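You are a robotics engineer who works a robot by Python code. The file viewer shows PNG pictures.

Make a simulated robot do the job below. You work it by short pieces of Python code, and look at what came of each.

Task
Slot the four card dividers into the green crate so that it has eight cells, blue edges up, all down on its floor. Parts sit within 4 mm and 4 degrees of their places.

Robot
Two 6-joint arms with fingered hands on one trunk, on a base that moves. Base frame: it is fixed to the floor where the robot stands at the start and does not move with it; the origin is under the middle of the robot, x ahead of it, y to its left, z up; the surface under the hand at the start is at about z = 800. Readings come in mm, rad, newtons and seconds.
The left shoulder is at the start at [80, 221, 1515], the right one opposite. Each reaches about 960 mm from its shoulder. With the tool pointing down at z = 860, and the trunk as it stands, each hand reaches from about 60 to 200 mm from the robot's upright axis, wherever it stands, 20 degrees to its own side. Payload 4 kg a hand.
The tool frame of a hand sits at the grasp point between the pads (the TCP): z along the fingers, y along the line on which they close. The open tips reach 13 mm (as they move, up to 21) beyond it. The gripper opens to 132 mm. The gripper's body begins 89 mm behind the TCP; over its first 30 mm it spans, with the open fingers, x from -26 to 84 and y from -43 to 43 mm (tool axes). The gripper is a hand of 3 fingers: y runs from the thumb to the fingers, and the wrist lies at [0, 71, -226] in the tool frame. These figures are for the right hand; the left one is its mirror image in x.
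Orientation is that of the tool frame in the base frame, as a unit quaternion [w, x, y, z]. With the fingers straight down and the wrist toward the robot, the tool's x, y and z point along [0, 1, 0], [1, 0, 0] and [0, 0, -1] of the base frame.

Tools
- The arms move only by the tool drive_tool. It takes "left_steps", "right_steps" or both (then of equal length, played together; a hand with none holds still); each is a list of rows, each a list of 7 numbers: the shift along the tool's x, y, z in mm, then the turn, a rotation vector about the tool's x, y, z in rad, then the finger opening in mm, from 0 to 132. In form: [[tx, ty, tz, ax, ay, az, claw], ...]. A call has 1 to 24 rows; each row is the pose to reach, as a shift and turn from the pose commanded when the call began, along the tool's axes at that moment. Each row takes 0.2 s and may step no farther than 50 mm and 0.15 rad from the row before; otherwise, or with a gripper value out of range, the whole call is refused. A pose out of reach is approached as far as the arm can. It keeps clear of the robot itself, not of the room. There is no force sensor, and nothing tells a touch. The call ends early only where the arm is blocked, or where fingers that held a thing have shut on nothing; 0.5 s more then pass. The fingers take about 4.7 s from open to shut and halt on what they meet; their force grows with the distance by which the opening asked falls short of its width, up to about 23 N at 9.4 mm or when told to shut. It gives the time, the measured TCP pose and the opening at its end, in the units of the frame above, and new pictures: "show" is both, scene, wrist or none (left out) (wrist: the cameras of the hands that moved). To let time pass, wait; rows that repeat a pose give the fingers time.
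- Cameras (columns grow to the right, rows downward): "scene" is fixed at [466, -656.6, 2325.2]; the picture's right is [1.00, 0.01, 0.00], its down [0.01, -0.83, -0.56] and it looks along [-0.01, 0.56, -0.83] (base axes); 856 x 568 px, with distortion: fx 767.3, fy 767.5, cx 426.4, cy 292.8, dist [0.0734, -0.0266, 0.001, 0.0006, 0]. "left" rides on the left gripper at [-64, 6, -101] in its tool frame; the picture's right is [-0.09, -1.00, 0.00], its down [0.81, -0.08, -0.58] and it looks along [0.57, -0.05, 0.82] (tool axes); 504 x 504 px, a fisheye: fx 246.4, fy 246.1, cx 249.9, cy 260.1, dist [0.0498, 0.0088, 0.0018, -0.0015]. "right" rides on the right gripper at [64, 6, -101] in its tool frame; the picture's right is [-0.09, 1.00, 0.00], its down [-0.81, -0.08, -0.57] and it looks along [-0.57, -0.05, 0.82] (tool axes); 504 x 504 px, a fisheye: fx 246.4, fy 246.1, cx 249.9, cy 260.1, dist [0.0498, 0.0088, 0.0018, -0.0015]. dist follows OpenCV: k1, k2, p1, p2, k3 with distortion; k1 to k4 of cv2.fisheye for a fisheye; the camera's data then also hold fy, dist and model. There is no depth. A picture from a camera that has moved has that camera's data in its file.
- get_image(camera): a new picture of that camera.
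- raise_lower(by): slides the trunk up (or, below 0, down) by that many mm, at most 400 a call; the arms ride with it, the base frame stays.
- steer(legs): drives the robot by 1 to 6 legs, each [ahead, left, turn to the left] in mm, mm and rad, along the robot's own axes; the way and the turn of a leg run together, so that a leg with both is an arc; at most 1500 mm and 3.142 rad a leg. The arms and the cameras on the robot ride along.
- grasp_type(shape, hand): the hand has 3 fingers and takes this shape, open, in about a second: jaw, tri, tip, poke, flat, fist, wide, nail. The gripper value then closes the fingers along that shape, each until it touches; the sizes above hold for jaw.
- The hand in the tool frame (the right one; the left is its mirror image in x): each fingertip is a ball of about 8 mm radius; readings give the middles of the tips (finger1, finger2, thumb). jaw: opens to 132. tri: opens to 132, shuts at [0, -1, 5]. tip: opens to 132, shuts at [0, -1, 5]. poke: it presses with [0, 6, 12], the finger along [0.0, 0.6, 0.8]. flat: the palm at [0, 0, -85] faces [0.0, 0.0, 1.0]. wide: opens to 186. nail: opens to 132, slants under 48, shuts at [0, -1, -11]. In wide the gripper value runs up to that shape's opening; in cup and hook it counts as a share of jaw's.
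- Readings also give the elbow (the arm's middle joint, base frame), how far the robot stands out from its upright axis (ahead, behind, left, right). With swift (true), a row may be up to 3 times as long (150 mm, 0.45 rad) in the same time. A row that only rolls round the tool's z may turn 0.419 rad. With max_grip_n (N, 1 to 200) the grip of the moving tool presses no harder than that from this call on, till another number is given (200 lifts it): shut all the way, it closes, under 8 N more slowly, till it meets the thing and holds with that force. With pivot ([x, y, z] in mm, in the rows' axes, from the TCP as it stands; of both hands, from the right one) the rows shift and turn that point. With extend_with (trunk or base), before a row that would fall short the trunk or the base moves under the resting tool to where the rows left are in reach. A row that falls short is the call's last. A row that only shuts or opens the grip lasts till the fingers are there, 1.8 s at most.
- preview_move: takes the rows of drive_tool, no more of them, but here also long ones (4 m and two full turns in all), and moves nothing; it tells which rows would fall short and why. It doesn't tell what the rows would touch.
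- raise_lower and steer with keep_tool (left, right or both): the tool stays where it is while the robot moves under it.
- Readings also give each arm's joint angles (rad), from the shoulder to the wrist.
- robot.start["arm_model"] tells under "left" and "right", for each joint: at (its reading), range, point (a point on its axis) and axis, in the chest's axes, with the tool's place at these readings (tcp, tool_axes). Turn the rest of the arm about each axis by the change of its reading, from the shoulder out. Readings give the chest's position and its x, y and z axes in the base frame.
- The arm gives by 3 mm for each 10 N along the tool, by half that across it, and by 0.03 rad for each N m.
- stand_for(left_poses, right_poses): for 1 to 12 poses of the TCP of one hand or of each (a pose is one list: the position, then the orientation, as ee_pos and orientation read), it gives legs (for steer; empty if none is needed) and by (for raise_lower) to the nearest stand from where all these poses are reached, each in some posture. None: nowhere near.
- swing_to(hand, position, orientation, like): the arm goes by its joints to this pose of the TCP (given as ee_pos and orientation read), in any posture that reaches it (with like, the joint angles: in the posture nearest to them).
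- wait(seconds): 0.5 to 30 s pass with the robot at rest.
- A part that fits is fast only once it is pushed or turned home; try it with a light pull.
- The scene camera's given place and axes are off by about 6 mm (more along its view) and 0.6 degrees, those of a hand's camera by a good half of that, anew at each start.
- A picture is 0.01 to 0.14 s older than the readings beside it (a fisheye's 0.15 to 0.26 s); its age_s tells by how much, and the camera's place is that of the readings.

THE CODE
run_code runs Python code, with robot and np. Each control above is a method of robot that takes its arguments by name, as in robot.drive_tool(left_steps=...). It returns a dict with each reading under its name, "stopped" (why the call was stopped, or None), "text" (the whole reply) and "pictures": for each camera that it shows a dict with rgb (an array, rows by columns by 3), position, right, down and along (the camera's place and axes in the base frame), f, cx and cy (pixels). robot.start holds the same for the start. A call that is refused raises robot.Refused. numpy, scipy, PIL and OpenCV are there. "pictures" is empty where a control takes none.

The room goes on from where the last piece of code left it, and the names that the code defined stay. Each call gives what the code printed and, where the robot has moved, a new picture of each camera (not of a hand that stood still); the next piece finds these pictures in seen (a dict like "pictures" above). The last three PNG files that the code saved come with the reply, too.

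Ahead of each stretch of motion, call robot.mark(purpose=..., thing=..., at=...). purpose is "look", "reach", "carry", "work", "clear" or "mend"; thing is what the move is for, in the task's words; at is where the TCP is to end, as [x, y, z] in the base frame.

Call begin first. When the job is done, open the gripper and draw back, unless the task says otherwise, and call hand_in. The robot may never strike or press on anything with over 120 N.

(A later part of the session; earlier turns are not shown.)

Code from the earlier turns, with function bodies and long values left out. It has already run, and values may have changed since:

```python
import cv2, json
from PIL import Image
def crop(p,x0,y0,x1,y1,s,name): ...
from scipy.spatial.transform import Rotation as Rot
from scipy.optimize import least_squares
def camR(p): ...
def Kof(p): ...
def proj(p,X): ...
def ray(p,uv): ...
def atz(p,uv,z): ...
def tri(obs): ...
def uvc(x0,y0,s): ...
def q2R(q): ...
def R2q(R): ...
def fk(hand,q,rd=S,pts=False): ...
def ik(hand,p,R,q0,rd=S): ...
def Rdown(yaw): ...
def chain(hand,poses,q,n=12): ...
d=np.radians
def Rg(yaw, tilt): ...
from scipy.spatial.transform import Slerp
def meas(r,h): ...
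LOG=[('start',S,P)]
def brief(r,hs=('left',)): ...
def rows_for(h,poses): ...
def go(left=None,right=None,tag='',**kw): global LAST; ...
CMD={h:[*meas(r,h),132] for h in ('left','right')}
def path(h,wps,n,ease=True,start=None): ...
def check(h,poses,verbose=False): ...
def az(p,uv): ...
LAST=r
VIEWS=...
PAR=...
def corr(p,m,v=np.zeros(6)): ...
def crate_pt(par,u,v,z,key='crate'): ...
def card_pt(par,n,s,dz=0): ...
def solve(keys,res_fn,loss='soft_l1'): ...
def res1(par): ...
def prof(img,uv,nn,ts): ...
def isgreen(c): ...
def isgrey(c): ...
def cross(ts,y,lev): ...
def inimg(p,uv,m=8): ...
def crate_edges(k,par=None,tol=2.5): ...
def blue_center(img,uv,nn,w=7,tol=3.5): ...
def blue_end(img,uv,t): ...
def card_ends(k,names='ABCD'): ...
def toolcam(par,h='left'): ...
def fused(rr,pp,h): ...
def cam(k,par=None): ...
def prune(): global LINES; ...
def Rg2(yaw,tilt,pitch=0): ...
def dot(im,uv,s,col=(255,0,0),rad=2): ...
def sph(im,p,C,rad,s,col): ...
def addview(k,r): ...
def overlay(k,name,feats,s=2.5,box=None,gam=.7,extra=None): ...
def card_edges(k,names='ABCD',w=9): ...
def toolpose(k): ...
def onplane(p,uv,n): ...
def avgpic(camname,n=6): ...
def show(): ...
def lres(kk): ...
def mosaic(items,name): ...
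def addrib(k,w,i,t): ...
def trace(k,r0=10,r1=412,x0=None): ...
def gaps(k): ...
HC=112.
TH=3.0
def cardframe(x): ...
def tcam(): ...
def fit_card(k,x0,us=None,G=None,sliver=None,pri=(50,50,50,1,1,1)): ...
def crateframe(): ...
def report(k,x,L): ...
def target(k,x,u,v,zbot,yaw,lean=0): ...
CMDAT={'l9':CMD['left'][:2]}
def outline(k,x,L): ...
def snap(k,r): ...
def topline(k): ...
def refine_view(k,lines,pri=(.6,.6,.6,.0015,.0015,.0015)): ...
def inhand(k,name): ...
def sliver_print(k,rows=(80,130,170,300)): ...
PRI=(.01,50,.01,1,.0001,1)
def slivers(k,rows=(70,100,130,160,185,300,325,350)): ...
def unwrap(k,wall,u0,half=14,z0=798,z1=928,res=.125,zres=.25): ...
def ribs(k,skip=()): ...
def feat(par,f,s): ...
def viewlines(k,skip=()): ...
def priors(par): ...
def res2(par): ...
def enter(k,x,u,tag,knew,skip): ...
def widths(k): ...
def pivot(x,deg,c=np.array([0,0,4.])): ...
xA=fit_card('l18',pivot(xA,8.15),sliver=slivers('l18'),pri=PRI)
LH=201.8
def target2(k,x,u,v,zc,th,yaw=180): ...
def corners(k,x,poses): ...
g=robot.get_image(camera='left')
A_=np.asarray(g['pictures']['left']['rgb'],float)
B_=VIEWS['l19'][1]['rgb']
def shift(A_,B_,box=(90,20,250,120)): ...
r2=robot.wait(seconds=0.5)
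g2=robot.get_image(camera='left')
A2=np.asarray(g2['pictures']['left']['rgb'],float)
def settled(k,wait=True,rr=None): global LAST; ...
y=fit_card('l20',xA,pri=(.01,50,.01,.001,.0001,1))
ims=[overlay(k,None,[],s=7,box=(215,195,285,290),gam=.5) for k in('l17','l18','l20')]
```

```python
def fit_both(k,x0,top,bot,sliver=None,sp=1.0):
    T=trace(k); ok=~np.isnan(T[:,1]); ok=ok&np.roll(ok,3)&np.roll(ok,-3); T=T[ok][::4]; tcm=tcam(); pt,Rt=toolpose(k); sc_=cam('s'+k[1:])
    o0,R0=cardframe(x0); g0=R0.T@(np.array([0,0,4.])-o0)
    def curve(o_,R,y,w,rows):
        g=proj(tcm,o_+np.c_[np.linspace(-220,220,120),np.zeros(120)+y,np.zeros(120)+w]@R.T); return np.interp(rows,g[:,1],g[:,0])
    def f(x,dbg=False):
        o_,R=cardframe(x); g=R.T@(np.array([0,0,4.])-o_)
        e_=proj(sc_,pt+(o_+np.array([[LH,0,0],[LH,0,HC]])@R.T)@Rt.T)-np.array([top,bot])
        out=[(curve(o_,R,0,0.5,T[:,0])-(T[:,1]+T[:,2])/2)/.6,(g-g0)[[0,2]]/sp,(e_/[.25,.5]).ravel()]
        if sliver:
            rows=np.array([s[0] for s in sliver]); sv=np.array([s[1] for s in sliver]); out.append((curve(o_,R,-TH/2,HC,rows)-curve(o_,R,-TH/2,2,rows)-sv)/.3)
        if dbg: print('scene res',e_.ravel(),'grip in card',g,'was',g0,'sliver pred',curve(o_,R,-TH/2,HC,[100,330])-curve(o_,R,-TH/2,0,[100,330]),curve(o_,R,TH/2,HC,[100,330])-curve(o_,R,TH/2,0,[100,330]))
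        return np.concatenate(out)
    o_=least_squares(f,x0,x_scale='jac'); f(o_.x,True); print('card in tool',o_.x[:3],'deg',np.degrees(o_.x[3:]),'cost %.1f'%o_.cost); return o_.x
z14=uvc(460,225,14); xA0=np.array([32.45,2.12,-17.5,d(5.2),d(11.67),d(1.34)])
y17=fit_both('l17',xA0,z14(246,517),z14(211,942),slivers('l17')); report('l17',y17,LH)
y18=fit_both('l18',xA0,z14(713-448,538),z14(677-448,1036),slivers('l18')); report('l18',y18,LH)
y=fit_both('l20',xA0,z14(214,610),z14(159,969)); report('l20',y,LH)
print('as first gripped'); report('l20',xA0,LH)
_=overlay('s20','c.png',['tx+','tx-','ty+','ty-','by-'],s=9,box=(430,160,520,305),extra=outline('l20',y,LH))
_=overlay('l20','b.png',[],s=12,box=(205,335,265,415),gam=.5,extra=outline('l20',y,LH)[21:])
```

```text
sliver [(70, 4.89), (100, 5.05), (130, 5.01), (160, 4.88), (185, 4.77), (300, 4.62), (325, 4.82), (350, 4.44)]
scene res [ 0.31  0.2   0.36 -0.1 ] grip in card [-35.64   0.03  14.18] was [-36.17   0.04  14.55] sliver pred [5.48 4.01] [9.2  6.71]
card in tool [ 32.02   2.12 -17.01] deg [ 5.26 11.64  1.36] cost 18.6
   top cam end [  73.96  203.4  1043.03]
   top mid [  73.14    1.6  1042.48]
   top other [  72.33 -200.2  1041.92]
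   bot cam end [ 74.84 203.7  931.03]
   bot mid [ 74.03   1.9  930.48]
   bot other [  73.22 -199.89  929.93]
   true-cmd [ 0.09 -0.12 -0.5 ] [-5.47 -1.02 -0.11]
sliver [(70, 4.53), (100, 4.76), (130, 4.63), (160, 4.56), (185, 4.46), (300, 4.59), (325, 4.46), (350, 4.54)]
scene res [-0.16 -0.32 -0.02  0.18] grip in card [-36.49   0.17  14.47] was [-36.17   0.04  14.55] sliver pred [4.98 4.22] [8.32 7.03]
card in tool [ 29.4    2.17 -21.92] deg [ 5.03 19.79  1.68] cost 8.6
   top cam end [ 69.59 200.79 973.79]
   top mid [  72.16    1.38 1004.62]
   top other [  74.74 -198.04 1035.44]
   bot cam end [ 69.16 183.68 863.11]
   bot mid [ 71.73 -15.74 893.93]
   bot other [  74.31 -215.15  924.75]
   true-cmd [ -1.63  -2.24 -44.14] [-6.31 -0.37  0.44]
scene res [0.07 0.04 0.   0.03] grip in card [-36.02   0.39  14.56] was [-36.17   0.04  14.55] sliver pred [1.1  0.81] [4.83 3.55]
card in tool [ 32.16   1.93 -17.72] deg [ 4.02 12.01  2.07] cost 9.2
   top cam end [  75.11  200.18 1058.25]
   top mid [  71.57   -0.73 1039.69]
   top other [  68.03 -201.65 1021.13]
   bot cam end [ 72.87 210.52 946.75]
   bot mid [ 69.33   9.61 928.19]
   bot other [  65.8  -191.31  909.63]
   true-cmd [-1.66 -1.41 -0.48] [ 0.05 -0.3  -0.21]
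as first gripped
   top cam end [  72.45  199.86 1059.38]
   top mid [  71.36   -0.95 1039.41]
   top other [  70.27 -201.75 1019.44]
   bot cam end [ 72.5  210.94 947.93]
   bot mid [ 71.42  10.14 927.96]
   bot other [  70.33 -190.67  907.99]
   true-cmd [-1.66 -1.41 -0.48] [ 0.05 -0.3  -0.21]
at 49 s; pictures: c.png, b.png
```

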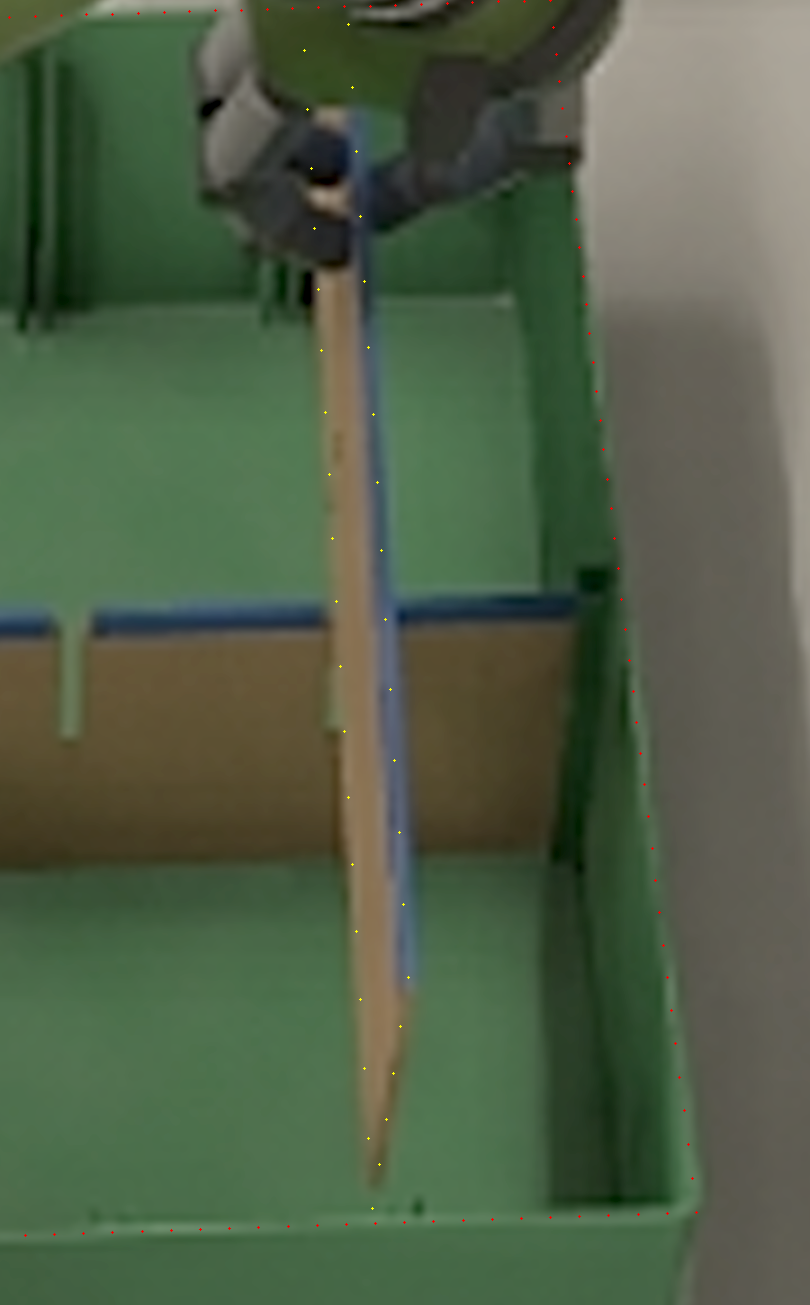

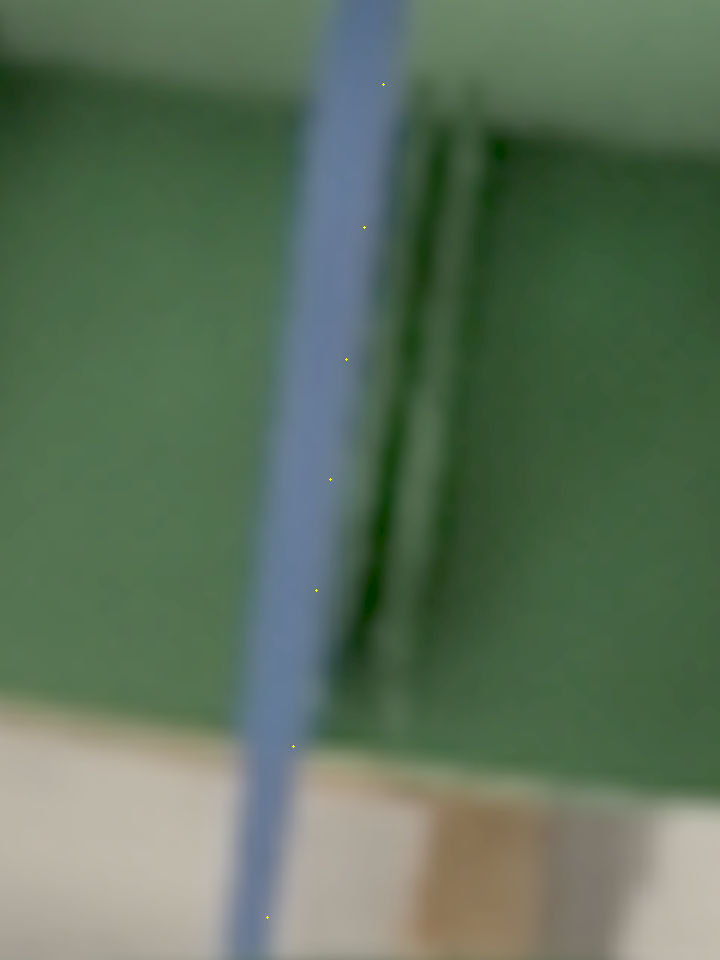

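```python
xm=(y+xA0)/2
p_,R_=CMD['left'][:2]; T=target2('l20',xm,72,-1.8,925,2.3); sl=Slerp([0,1],Rot.from_matrix([R_,T[1]]))
pl=[(p_+(T[0]-p_)*s+[0,0,dz],sl(s).as_matrix(),0) for s,dz in((0,6),(.03,12),(.2,13),(.45,10),(.7,6),(.88,3),(.97,1),(1,0))]; corners('l20',xm,pl); check('left',pl)
robot.mark(purpose='mend',thing='first long card divider',at=[float(v) for v in T[0]])
r=go(left=pl,tag='mendA2'); settled('l21')
refine_view('l21',viewlines('l21',(1,))); sv=slivers('l21'); y=fit_card('l21',xm,sliver=sv or None,pri=PRI); report('l21',y,LH)
_=overlay('l21','a.png',['tx+','tx-','ty+','ty-','S'])
_=overlay('s21','c.png',['ty-'],s=14,box=(460,225,492,300),extra=outline('l21',y,LH))
```

```text
[ 538.32  535.68 1038.79] [ 72.69 210.73 953.34] [  68.06 -191.    914.8 ]
[ 538.32  535.74 1044.81] [ 72.66 210.45 958.64] [  68.18 -191.44  921.74]
[ 538.34  536.11 1045.92] [ 72.52 208.79 955.73] [  68.86 -193.85  928.12]
[ 538.36  536.65 1043.08] [ 72.33 206.18 947.07] [  69.85 -197.17  933.13]
[ 538.39  537.19 1039.24] [ 72.17 203.38 937.51] [  70.84 -200.22  937.27]
[ 538.4   537.58 1036.35] [ 72.06 201.24 930.59] [  71.54 -202.25  940.21]
[ 538.41  537.77 1034.41] [ 72.02 200.13 926.65] [  71.88 -203.2   941.2 ]
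[ 538.42  537.84 1033.43] [ 72.   199.76 925.  ] [  72.   -203.52  941.2 ]
left min [ 0.53  0.28  0.    1.42  0.04 -1.14  2.55] max [ 0.59  0.32  0.    1.49  0.18 -1.09  2.57] step 6.0 0.034
t 50.8 stopped None chest [3.6, 0.3, 1583.8]
left [ 535.9  536.9 1033.7] err [-2.52 -0.94  0.27] rot err deg [0.27 0.02 0.28] open 0.0 q [0.588, 0.295, 0.0, 1.464, 0.173, -1.15, 2.559]
l21 view corr [0.27 0.25 0.82] [-1.62  0.86 -0.24] cost 4.9
   ty+ 30 -0.06 0.20; ty- 14 0.04 0.12; gy+-1 3 0.06 0.07; gy+0 4 -0.11 0.06; gy-0 4 -0.15 0.14; S 16 -0.11 0.23
sliver []
card in tool [ 32.31   1.71 -17.61] deg [ 4.61 11.84  1.78] cost 7.5
   top cam end [  71.22  204.19 1037.51]
   top mid [  72.02    2.54 1045.28]
   top other [  72.82 -199.1  1053.04]
   bot cam end [ 70.68 199.88 925.6 ]
   bot mid [ 71.48  -1.76 933.36]
   bot other [  72.28 -203.41  941.12]
   true-cmd [-2.2  -1.5  -0.12] [ 0.13 -0.01  0.09]
at 51 s; pictures: scene, left, a.png, c.png
```

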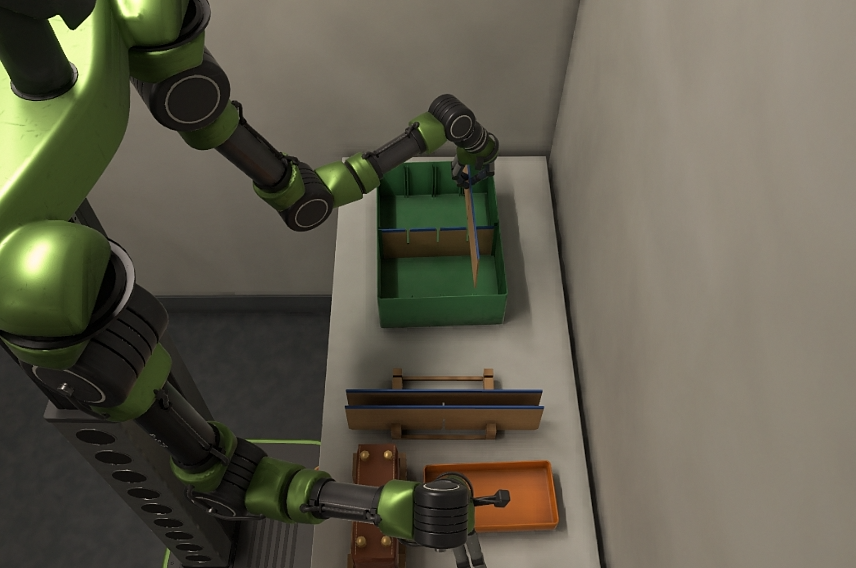

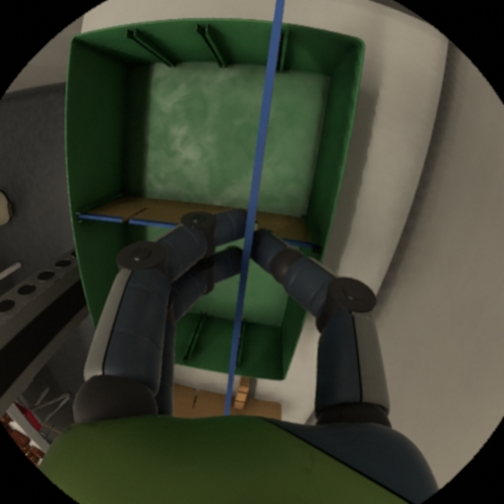

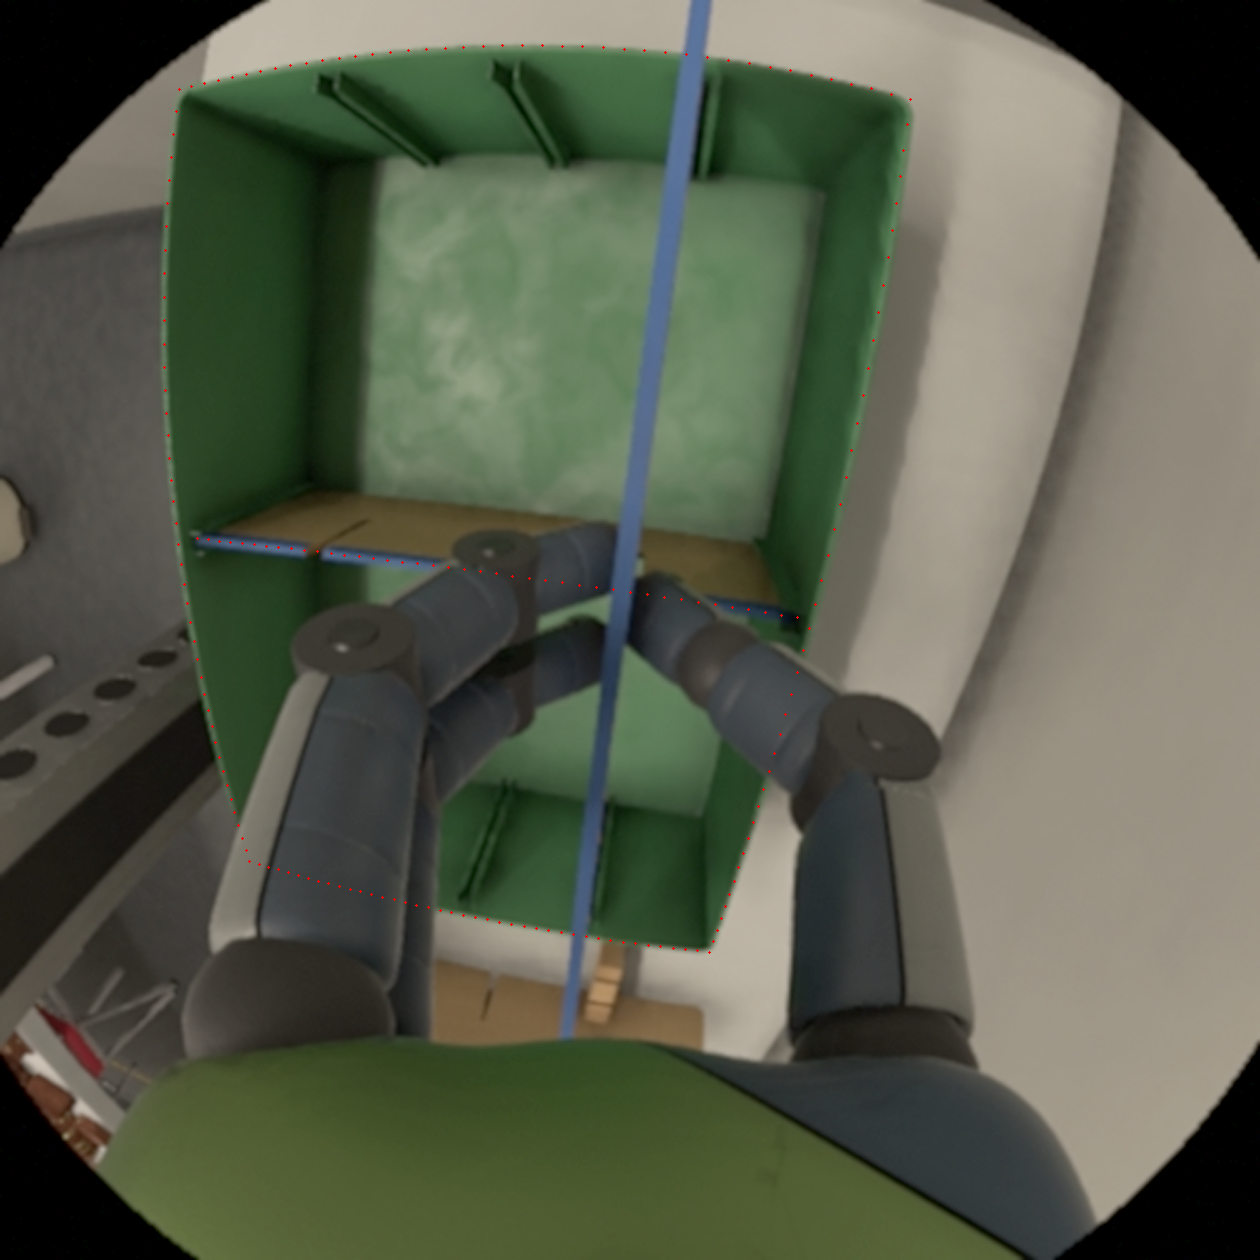

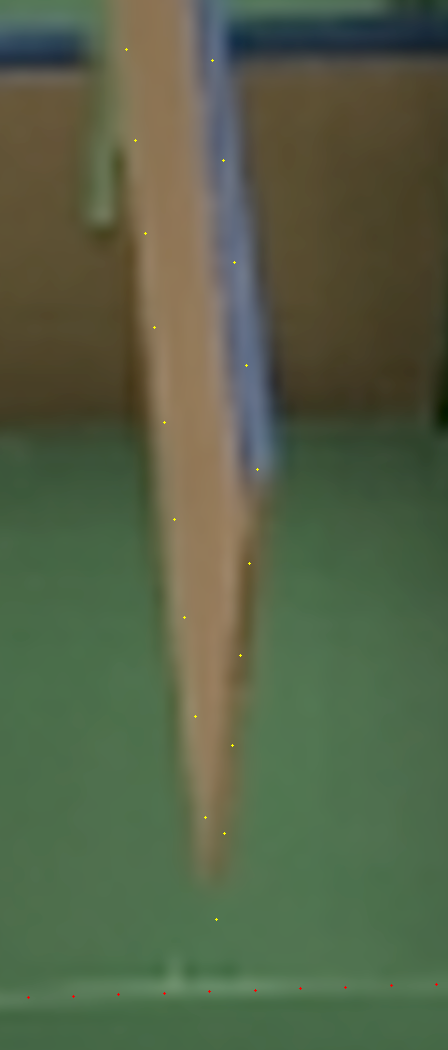

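```python
def scene_res(k,x):
    pt,Rt=toolpose(k); o_,R=cardframe(x); p=cam('s'+k[1:]); img=np.asarray(p['rgb'],float)
    W=lambda v: proj(p,pt+(o_+np.atleast_2d(v)@R.T)@Rt.T)[0]
    ts=np.arange(-4,4.01,.125); top=[];bot=[];end=[]
    for s in np.linspace(150,192,8):
        pr=prof(img,W([s,0,0]),np.array([1.,0]),ts); y=pr[:,2]-pr[:,1]; i=y.argmax(); t=cross(ts[i:],y[i:],(y[i]+y[-1])/2); 
        if t is not None: top.append(t[0])
    for s in np.linspace(100,180,10):
        pr=prof(img,W([s,0,HC]),np.array([1.,0]),ts); y=pr[:,0]-pr[:,1]; i=y.argmax(); t=cross(ts[:i+1],y[:i+1],(y[i]+y[0])/2)
        if t is not None: bot.append(t[-1])
    for w in np.linspace(60,95,6):
        pr=prof(img,W([LH,0,w]),np.array([1.,0]),ts); y=pr[:,0]-pr[:,1]; i=y.argmax(); t=cross(ts[i:],y[i:],(y[i]+y[-1])/2)
        if t is not None: end.append(t[0])
    ts=np.arange(-6,7.01,.125); u=W([LH,0,0]); pr=prof(img,u,np.array([0,1.]),ts); y=pr[:,2]-pr[:,0]; t=cross(ts,y,(y[:12].mean()+y[-12:].mean())/2)
    print(k,'top right edge %.2f  bottom left edge %.2f  end right edge %.2f  blue end row'%(np.mean(top),np.mean(bot),np.mean(end)),t)
scene_res('l17',xA0); scene_res('l18',y18)
y21=y.copy(); y21[3]=d(3.4); y21=fit_card('l21',y21,pri=(.01,50,.01,.0001,.0001,1)); scene_res('l21',y21); report('l21',y21,LH)
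sliver_print('l21',(100,160,300))
```

```text
l17 top right edge 1.16  bottom left edge -1.03  end right edge 0.68  blue end row [0.37]
l18 top right edge 1.77  bottom left edge -0.28  end right edge 1.34  blue end row [0.3]
card in tool [ 32.31   1.7  -17.61] deg [ 3.4  11.84  1.78] cost 7.5
l21 top right edge 1.71  bottom left edge 0.07  end right edge 1.43  blue end row [0.34]
   top cam end [  71.23  204.19 1037.51]
   top mid [  72.03    2.54 1045.27]
   top other [  72.83 -199.1  1053.03]
   bot cam end [ 68.32 199.88 925.63]
   bot mid [ 69.12  -1.77 933.4 ]
   bot other [  69.92 -203.42  941.16]
   true-cmd [-2.2  -1.5  -0.12] [ 0.13 -0.01  0.09]
100 258
[[ 85  84  83  77  66  57  53  53  53  54  55  55  58  67  75  77  76  75  73  72  70]
 [109 108 107 101  90  81  78  78  78  78  78  76  80  88  99 103 104 103 102 101 100]
 [ 76  77  84  93 103 112 118 121 122 121 119 112  99  87  79  72  69  68  68  66  65]]
160 251
[[ 68  69  68  63  57  56  56  55  55  56  58  63  74  83  85  85  85  86  86  87  86]
 [ 98  99  96  88  79  77  76  75  76  76  76  80  91 104 109 110 111 112 112 112 112]
 [ 64  70  80  92 102 110 113 114 114 112 105  93  83  79  77  76  77  77  77  78  77]]
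300 232
[[56 56 56 56 52 40 29 26 26 25 29 44 59 67 65 63 63 63 62 62 61]
 [83 83 82 80 74 59 46 40 39 38 42 58 77 90 93 94 93 93 93 92 91]
 [52 52 53 56 60 59 58 60 61 58 54 57 61 62 60 59 58 58 58 58 57]]
at 51 s; pictures: none, as the robot has not moved
```

```python
y21[3]=d(3.6)
pl=[target2('l21',y21,u,v,z,2.3) for u,v,z in((72,-1.8,924.5),(72,-1.8,921),(72,-1.8,917),(72,-1.2,913.5),(72,1,912.5),(72,3,912.5))]; corners('l21',y21,pl)
robot.mark(purpose='carry',thing='first long card divider',at=[538,535,905])
r=go(left=pl,tag='wallA'); settled('l22')
refine_view('l22',viewlines('l22',(1,))); sv=slivers('l22'); y=fit_card('l22',y21,pri=(.01,50,.01,.0001,.0001,1)); report('l22',y,LH); scene_res('l22',y)
_=overlay('l22','a.png',['tx+','tx-','ty+','ty-','S'])
_=overlay('s22','c.png',['ty-'],s=14,box=(460,225,492,300),extra=outline('l22',y,LH))
```

```text
[ 538.76  537.91 1032.61] [ 72.   199.76 924.5 ] [  72.   -203.52  940.7 ]
[ 538.76  537.91 1029.11] [ 72.   199.76 921.  ] [  72.   -203.52  937.2 ]
[ 538.76  537.91 1025.11] [ 72.   199.76 917.  ] [  72.   -203.52  933.2 ]
[ 538.73  538.37 1021.61] [ 72.   200.22 913.51] [  72.   -203.06  929.7 ]
[ 538.6   540.52 1020.61] [ 72.   202.38 912.51] [  72.   -200.9   928.71]
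[ 538.47  542.52 1020.61] [ 72.   204.38 912.51] [  72.   -198.9   928.71]
t 52.9 stopped None chest [3.5, 0.1, 1583.8]
left [ 536.   540.4 1021.1] err [-2.47 -2.12  0.49] rot err deg [ 0.27 -0.39  0.4 ] open 0.0 q [0.602, 0.286, 0.0, 1.436, 0.202, -1.093, 2.534]
l22 view corr [0.41 0.27 0.9 ] [-1.31  0.9  -0.09] cost 4.0
   ty+ 26 -0.06 0.14; ty- 13 0.02 0.15; gy+-1 4 0.04 0.05; gy+0 4 -0.05 0.04; gy-0 4 -0.10 0.05; S 15 -0.07 0.23
sliver []
card in tool [ 32.31   1.66 -17.61] deg [ 3.6  11.84  1.74] cost 16.4
   top cam end [  72.01  207.9  1024.9 ]
   top mid [  72.73    6.26 1033.  ]
   top other [  73.46 -195.38 1041.1 ]
   bot cam end [ 72.69 203.4  913.  ]
   bot mid [ 73.42   1.77 921.1 ]
   bot other [  74.14 -199.87  929.19]
   true-cmd [-1.47 -2.44  0.36] [ 0.15 -0.35  0.27]
l22 top right edge 1.87  bottom left edge -0.14  end right edge 1.52  blue end row [-0.18]
at 53 s; pictures: scene, left, a.png, c.png
```

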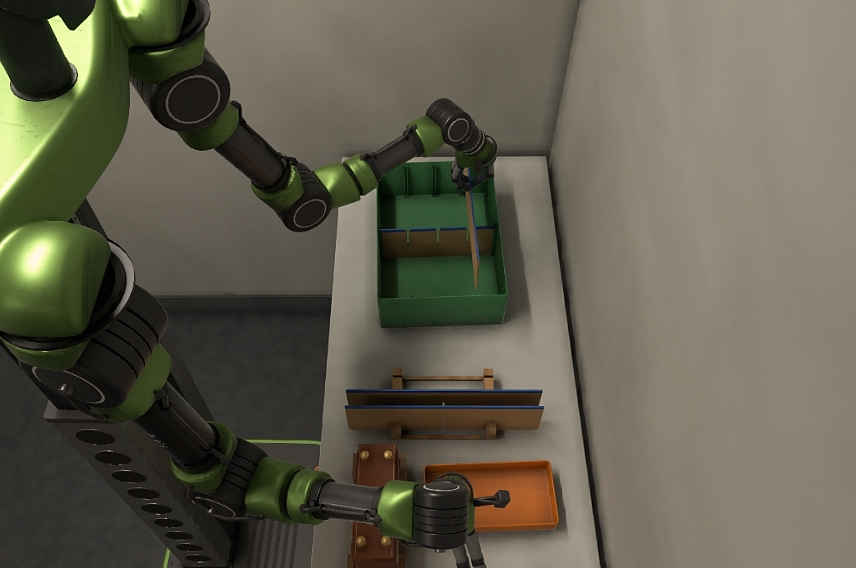

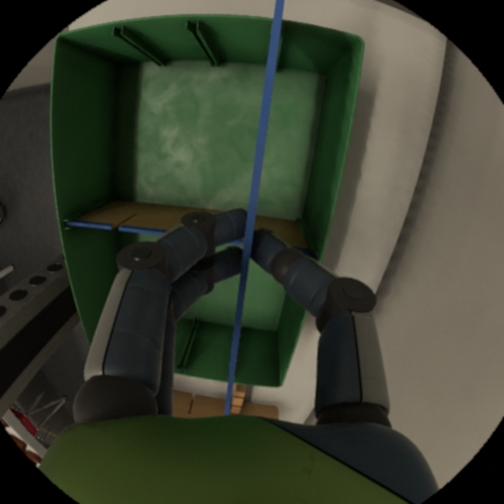

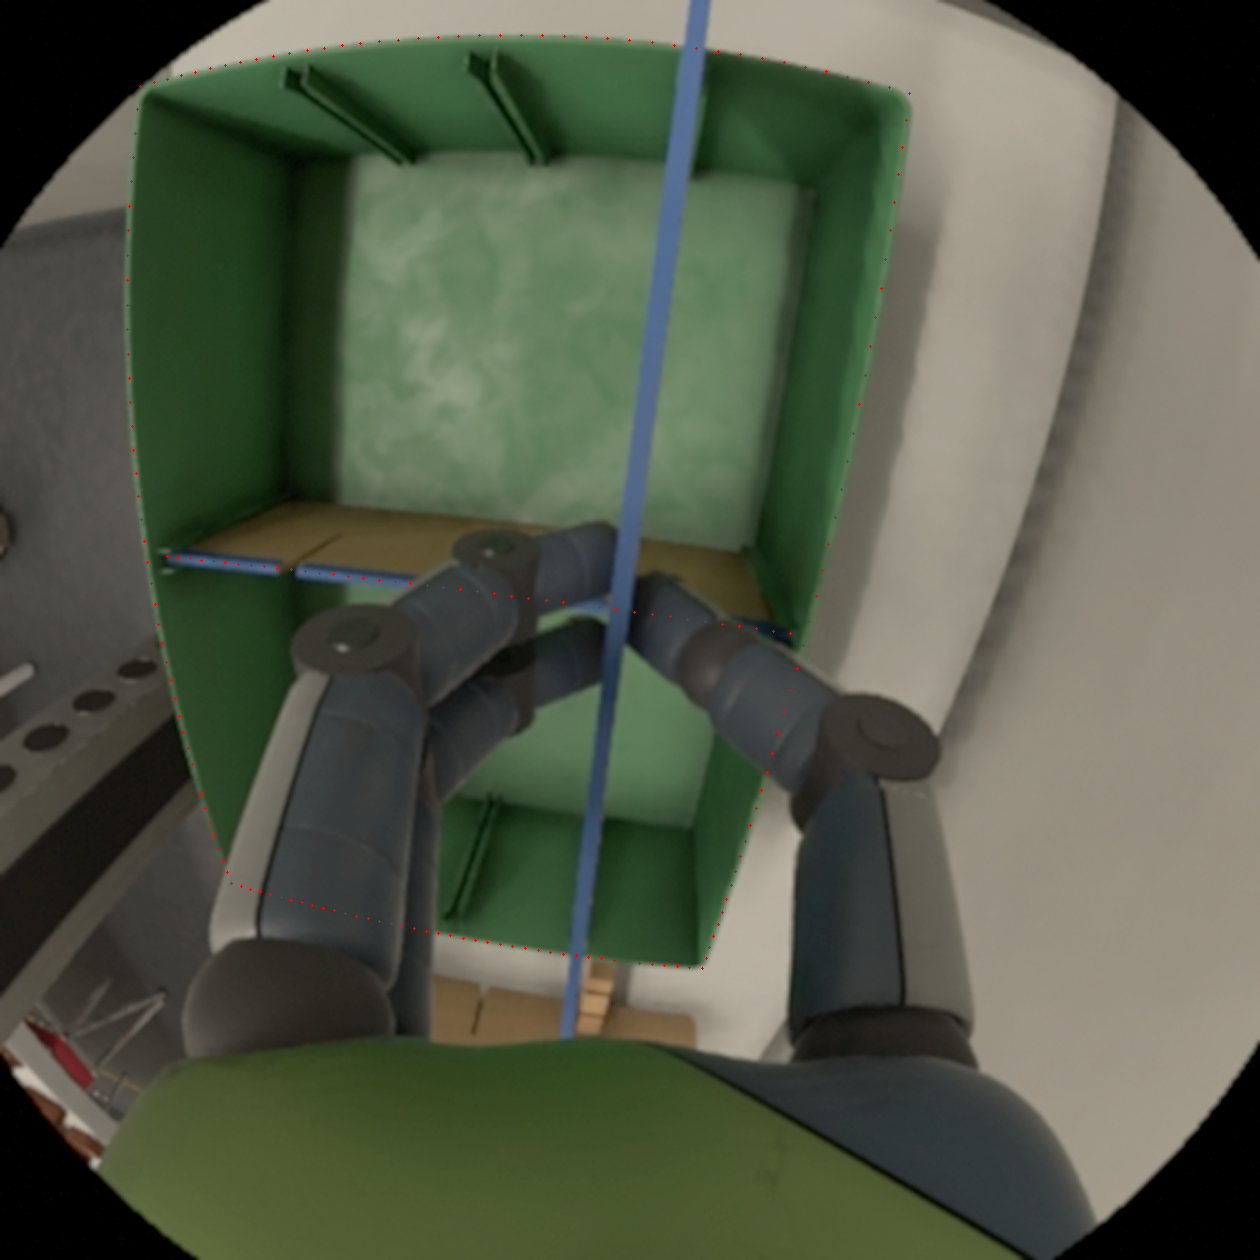

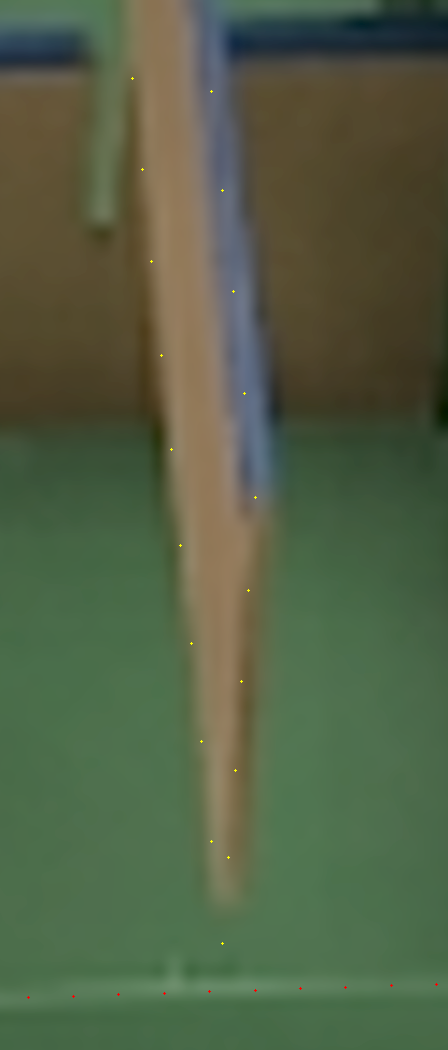

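```python
y22=y
pl=[target2('l22',y22,u,v,z,th) for u,v,z,th in((71.9,1.5,913,2.2),(71.9,1.3,912.5,1.7),(71.9,1.2,912,1.1),(71.9,1.1,910.5,.6),(71.9,1,907,.2),(71.9,.9,902,0),(71.9,.8,895,0),(71.9,.8,887,0),(71.9,.8,882,0))]; corners('l22',y22,pl)
r=go(left=pl,tag='inA2'); settled('l23')
refine_view('l23',viewlines('l23',(1,))); sv=slivers('l23'); y=fit_card('l23',y22,pri=(.01,50,.01,.0001,.0001,1)); report('l23',y,LH); scene_res('l23',y)
_=overlay('l23','a.png',['tx+','tx-','ty+','ty-','S'])
_=overlay('s23','c.png',['ty-'],s=14,box=(460,225,492,305),extra=outline('l23',y,LH))
```

```text
[ 537.74  541.8  1020.34] [ 71.9  202.92 913.01] [  71.9  -200.39  928.5 ]
[ 537.81  540.74 1018.41] [ 71.9  202.79 912.5 ] [  71.9  -200.63  924.48]
[ 537.88  539.64 1016.19] [ 71.9  202.79 912.  ] [  71.9  -200.74  919.75]
[ 537.94  538.71 1013.25] [ 71.9  202.77 910.5 ] [  71.9  -200.81  914.73]
[ 537.98  537.97 1008.59] [ 71.9  202.74 907.  ] [  71.9  -200.85  908.41]
[ 538.01  537.58 1003.01] [ 71.9 202.7 902. ] [  71.9 -200.9  902. ]
[538.02 537.48 996.01] [ 71.9 202.6 895. ] [  71.9 -201.   895. ]
[538.02 537.48 988.01] [ 71.9 202.6 887. ] [  71.9 -201.   887. ]
[538.02 537.48 983.01] [ 71.9 202.6 882. ] [  71.9 -201.   882. ]
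t 55.5 stopped None chest [0.9, -2.9, 1584.3]
left [537.4 533.1 991. ] err [-0.62 -4.38  7.99] rot err deg [ 0.73 -0.38  0.08] open 0.0 q [0.576, 0.272, 0.0, 1.356, 0.161, -0.981, 2.529]
l23 view corr [-1.79  0.67  0.29] [-1.06 -0.74 -2.5 ] cost 5.6
   gy+0 3 -0.10 0.03; gy-0 3 -0.03 0.02
sliver []
card in tool [ 32.31   1.12 -17.61] deg [ 3.6  11.84  1.14] cost 2.5
   top cam end [  69.64  199.95 1002.67]
   top mid [  71.73   -1.84 1001.15]
   top other [  73.82 -203.62  999.62]
   bot cam end [ 69.58 200.79 890.68]
   bot mid [ 71.66  -0.99 889.15]
   bot other [  73.75 -202.78  887.63]
   true-cmd [-2.02 -5.06  7.79] [ 0.54 -0.29  0.26]
l23 top right edge 0.34  bottom left edge -1.15  end right edge 1.09  blue end row [0.71 6.97]
at 56 s; pictures: scene, left, a.png, c.png
```

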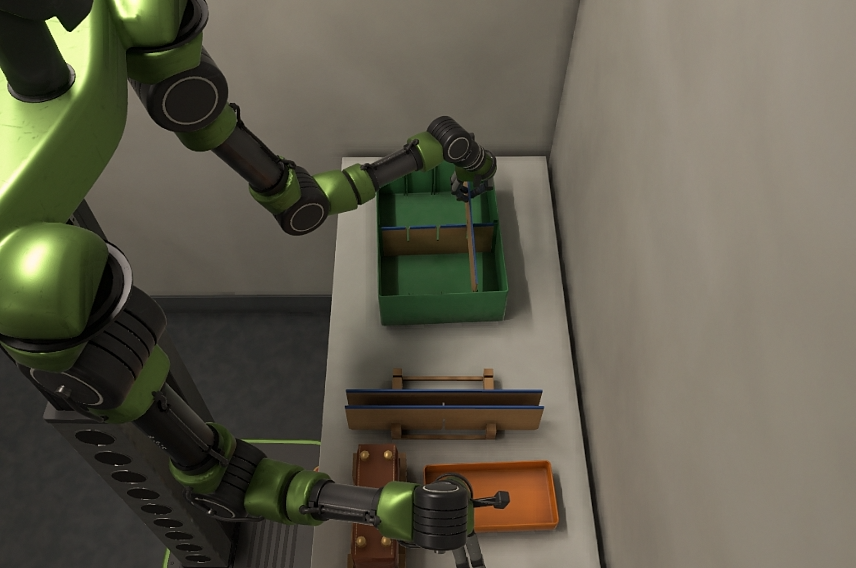

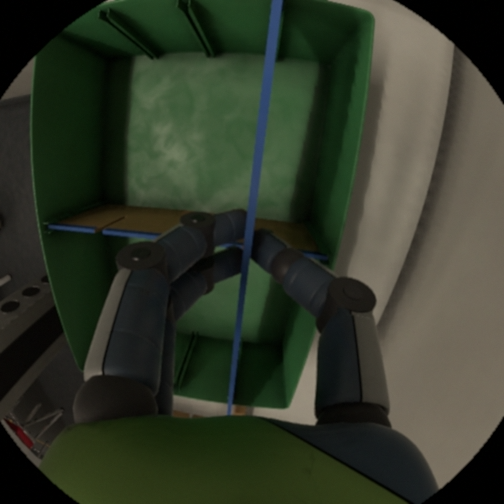

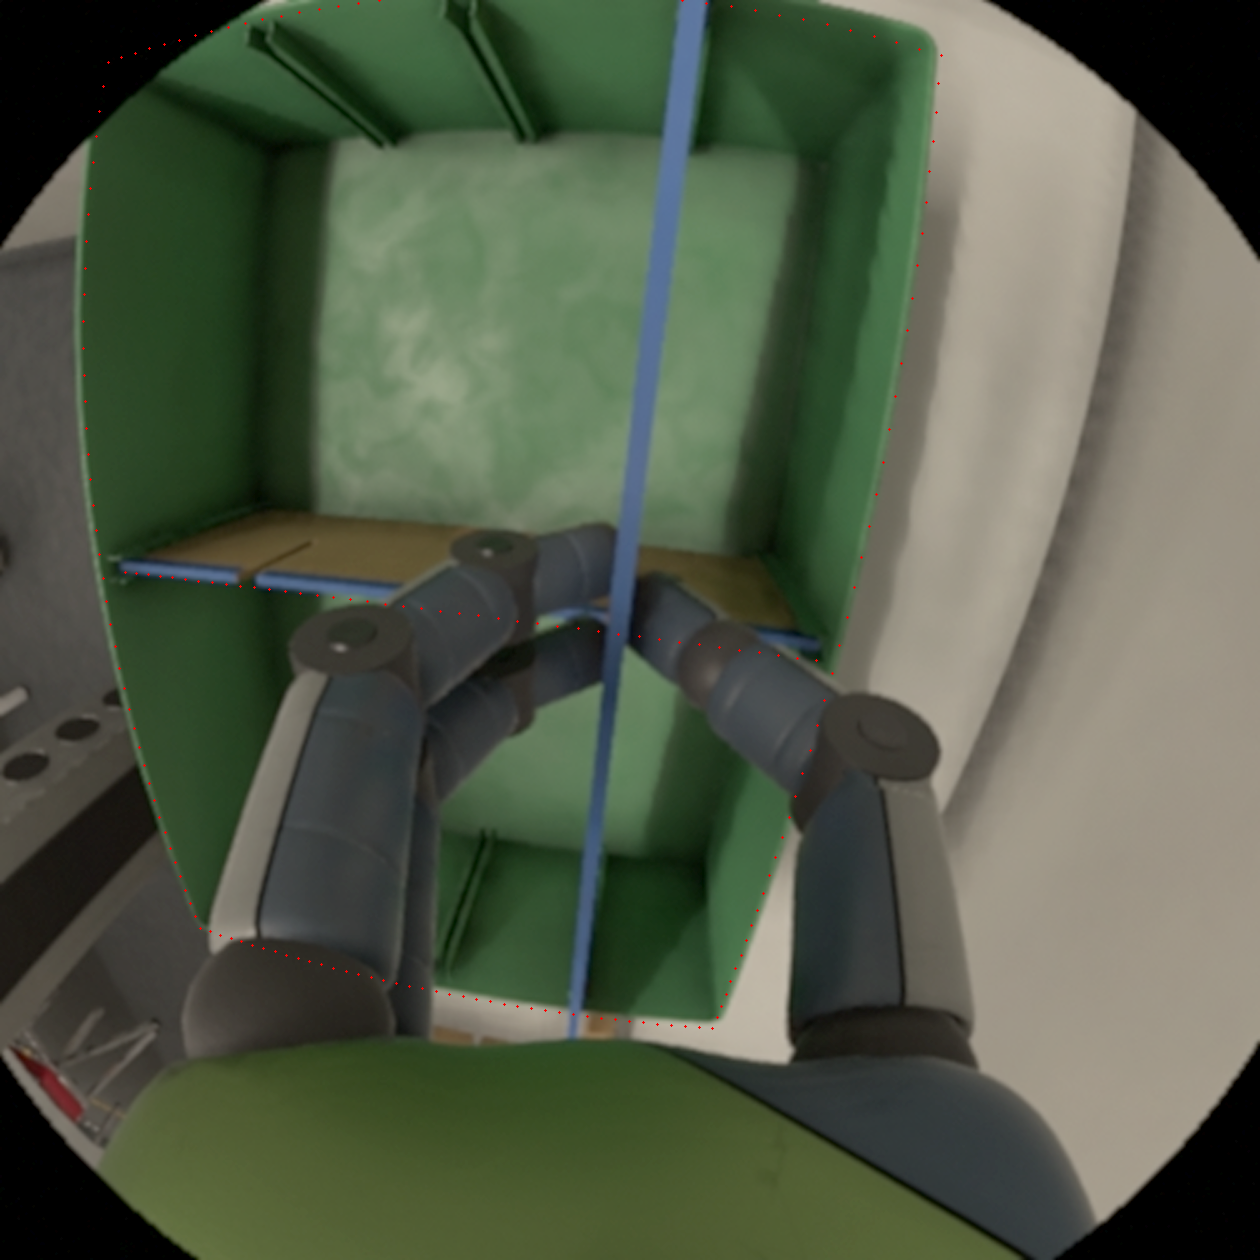

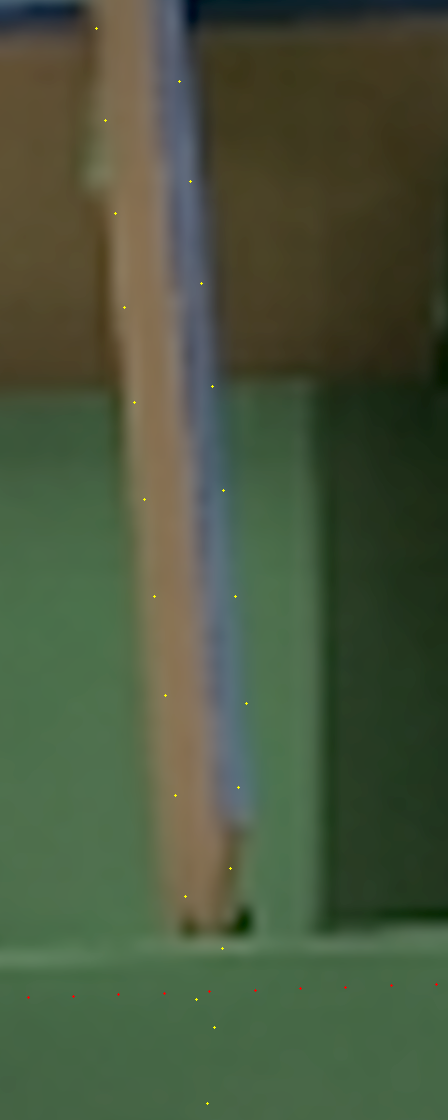

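```python
CR0=PAR['crate'].copy()
def relocate(k,skip=(),init=None):
    s='s'+k[1:]
    if init is not None: PAR['crate'][:3]+=init
    PAR['v'+k]=np.zeros(6)
    for it in range(3):
        L=viewlines(k,skip)+[l for l in crate_edges(s) if l[1] in('ty+','tx-','by-')]+ribs(s,skip)
        base=PAR['crate'].copy(); PAR['cp']=base[:3].copy()
        def f(par):
            par['crate']=np.r_[par['cp'],base[3:]]; out=[par['v'+k]/np.array((.6,.6,.6,.0015,.0015,.0015))]; C={k:cam(k,par),s:cam(s,par)}
            for kk,ft,ss_,uv,nn in L: out.append(((proj(C[kk],feat(par,ft,ss_))-uv)*nn).sum(1)/(0.3*np.sqrt(max(len(ss_)/3,1))))
            return np.concatenate(out)
        o,_=solve(['cp','v'+k],f); PAR['crate']=np.r_[PAR['cp'],base[3:]]
    print('crate moved',PAR['crate'][:2]-CR0[:2],np.degrees(PAR['crate'][2]-CR0[2]),'view',PAR['v'+k][:3],PAR['v'+k][3:]*1000,'cost %.1f'%o.cost)
    print('   '+'; '.join('%s %s %d %.2f'%(kk,ft,len(ss_),((proj(cam(kk),feat(PAR,ft,ss_))-uv)*nn).sum(1).mean()) for kk,ft,ss_,uv,nn in L))
relocate('l23',(1,),[-1,7,d(.9)])
for dg in(-5,-5.5,-6):
    y=fit_card('l23',pivot(y22,dg),pri=(.01,50,.01,.0001,.0001,1)); scene_res('l23',y); report('l23',y,LH)
print(LAST['text'])
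y=fit_card('l23',pivot(y22,-5.5),pri=(.01,50,.01,.0001,.0001,1))
_=overlay('l23','a.png',['tx+','tx-','ty+','ty-','S'])
_=overlay('s23','b.png',['tx+','tx-','ty+','ty-','by-'],s=7,box=(365,150,520,335),extra=outline('l23',y,LH))
```

```text
crate moved [-0.18  7.3 ] 0.6119455584389437 view [-0.57 -1.    0.23] [ 0.29 -0.03 -0.73] cost 6.3
   l23 ty- 12 0.02; l23 gy+-1 4 -0.02; l23 gy+0 4 -0.12; l23 gy-0 3 -0.10; l23 S 17 -0.18; s23 tx- 8 0.08; s23 by- 25 0.12; s23 gy+-1 2 0.09; s23 gy+0 3 0.18
card in tool [ 34.07   1.   -14.71] deg [3.6  6.84 0.92] cost 2.5
l23 top right edge 1.02  bottom left edge -0.67  end right edge 2.27  blue end row [2.92]
   top cam end [  72.99  191.71 1016.6 ]
   top mid [ 72.32  -9.15 997.2 ]
   top other [  71.65 -210.02  977.79]
   bot cam end [ 72.91 202.48 905.12]
   bot mid [ 72.24   1.62 885.71]
   bot other [  71.57 -199.25  866.31]
   true-cmd [-1.07 -3.13  7.1 ] [ 0.63 -0.35  0.18]
card in tool [ 34.23   0.99 -14.41] deg [3.6  6.34 0.89] cost 2.5
l23 top right edge 1.12  bottom left edge -0.58  end right edge 2.04  blue end row [2.36]
   top cam end [  73.01  191.44 1018.03]
   top mid [ 72.31  -9.25 996.87]
   top other [  71.61 -209.93  975.71]
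   bot cam end [ 72.92 203.18 906.65]
   bot mid [ 72.22   2.5  885.49]
   bot other [  71.52 -198.19  864.33]
   true-cmd [-1.07 -3.13  7.1 ] [ 0.63 -0.35  0.18]
card in tool [ 34.39   0.97 -14.11] deg [3.6  5.84 0.87] cost 2.5
l23 top right edge 1.22  bottom left edge -0.50  end right edge 2.16  blue end row [1.8]
   top cam end [  73.04  191.15 1019.45]
   top mid [ 72.31  -9.34 996.54]
   top other [  71.57 -209.83  973.63]
   bot cam end [ 72.94 203.87 908.18]
   bot mid [ 72.21   3.38 885.27]
   bot other [  71.47 -197.12  862.36]
   true-cmd [-1.07 -3.13  7.1 ] [ 0.63 -0.35  0.18]
time: 56.0
left_ee_pos: [537.7, 533.2, 990.8]
left_orientation: [-0.051, 0.731, -0.672, -0.101]
left_opening: 0.0
left_shape: jaw
left_fingertips: [[-12.3, 5.8, 3.3], [12.2, 6.9, 3.4], [-0.6, -8.0, 3.0]]
left_joint angles: [0.574, 0.272, 0.0, 1.356, 0.159, -0.979, 2.529]
left_elbow: [195.6, 299.3, 1234.1]
right_ee_pos: [528.3, -285.3, 1079.0]
right_orientation: [0.079, 0.986, 0.068, 0.134]
right_opening: 131.8
right_shape: jaw
right_fingertips: [[12.0, 73.7, 5.0], [-12.5, 74.7, 4.7], [-0.4, -75.4, 3.8]]
right_joint angles: [0.251, 0.098, 0.0, 1.855, 0.602, -1.885, 1.302]
right_elbow: [150.3, -240.6, 1215.5]
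trunk travel left (down, up): [-837.0, 3.0]
robot x, y, heading: [1.7, -2.9, 0.001]
stands out: [595.0, 290.0, 596.0, 380.0]
chest position: [0.9, -2.8, 1584.2]
chest axes: [[1.0, 0.0, -0.001], [0.0, 1.0, 0.0012], [0.001, -0.0012, 1.0]]
card in tool [ 34.23   0.99 -14.41] deg [3.6  6.34 0.89] cost 2.5
at 56 s; pictures: a.png, b.png
```

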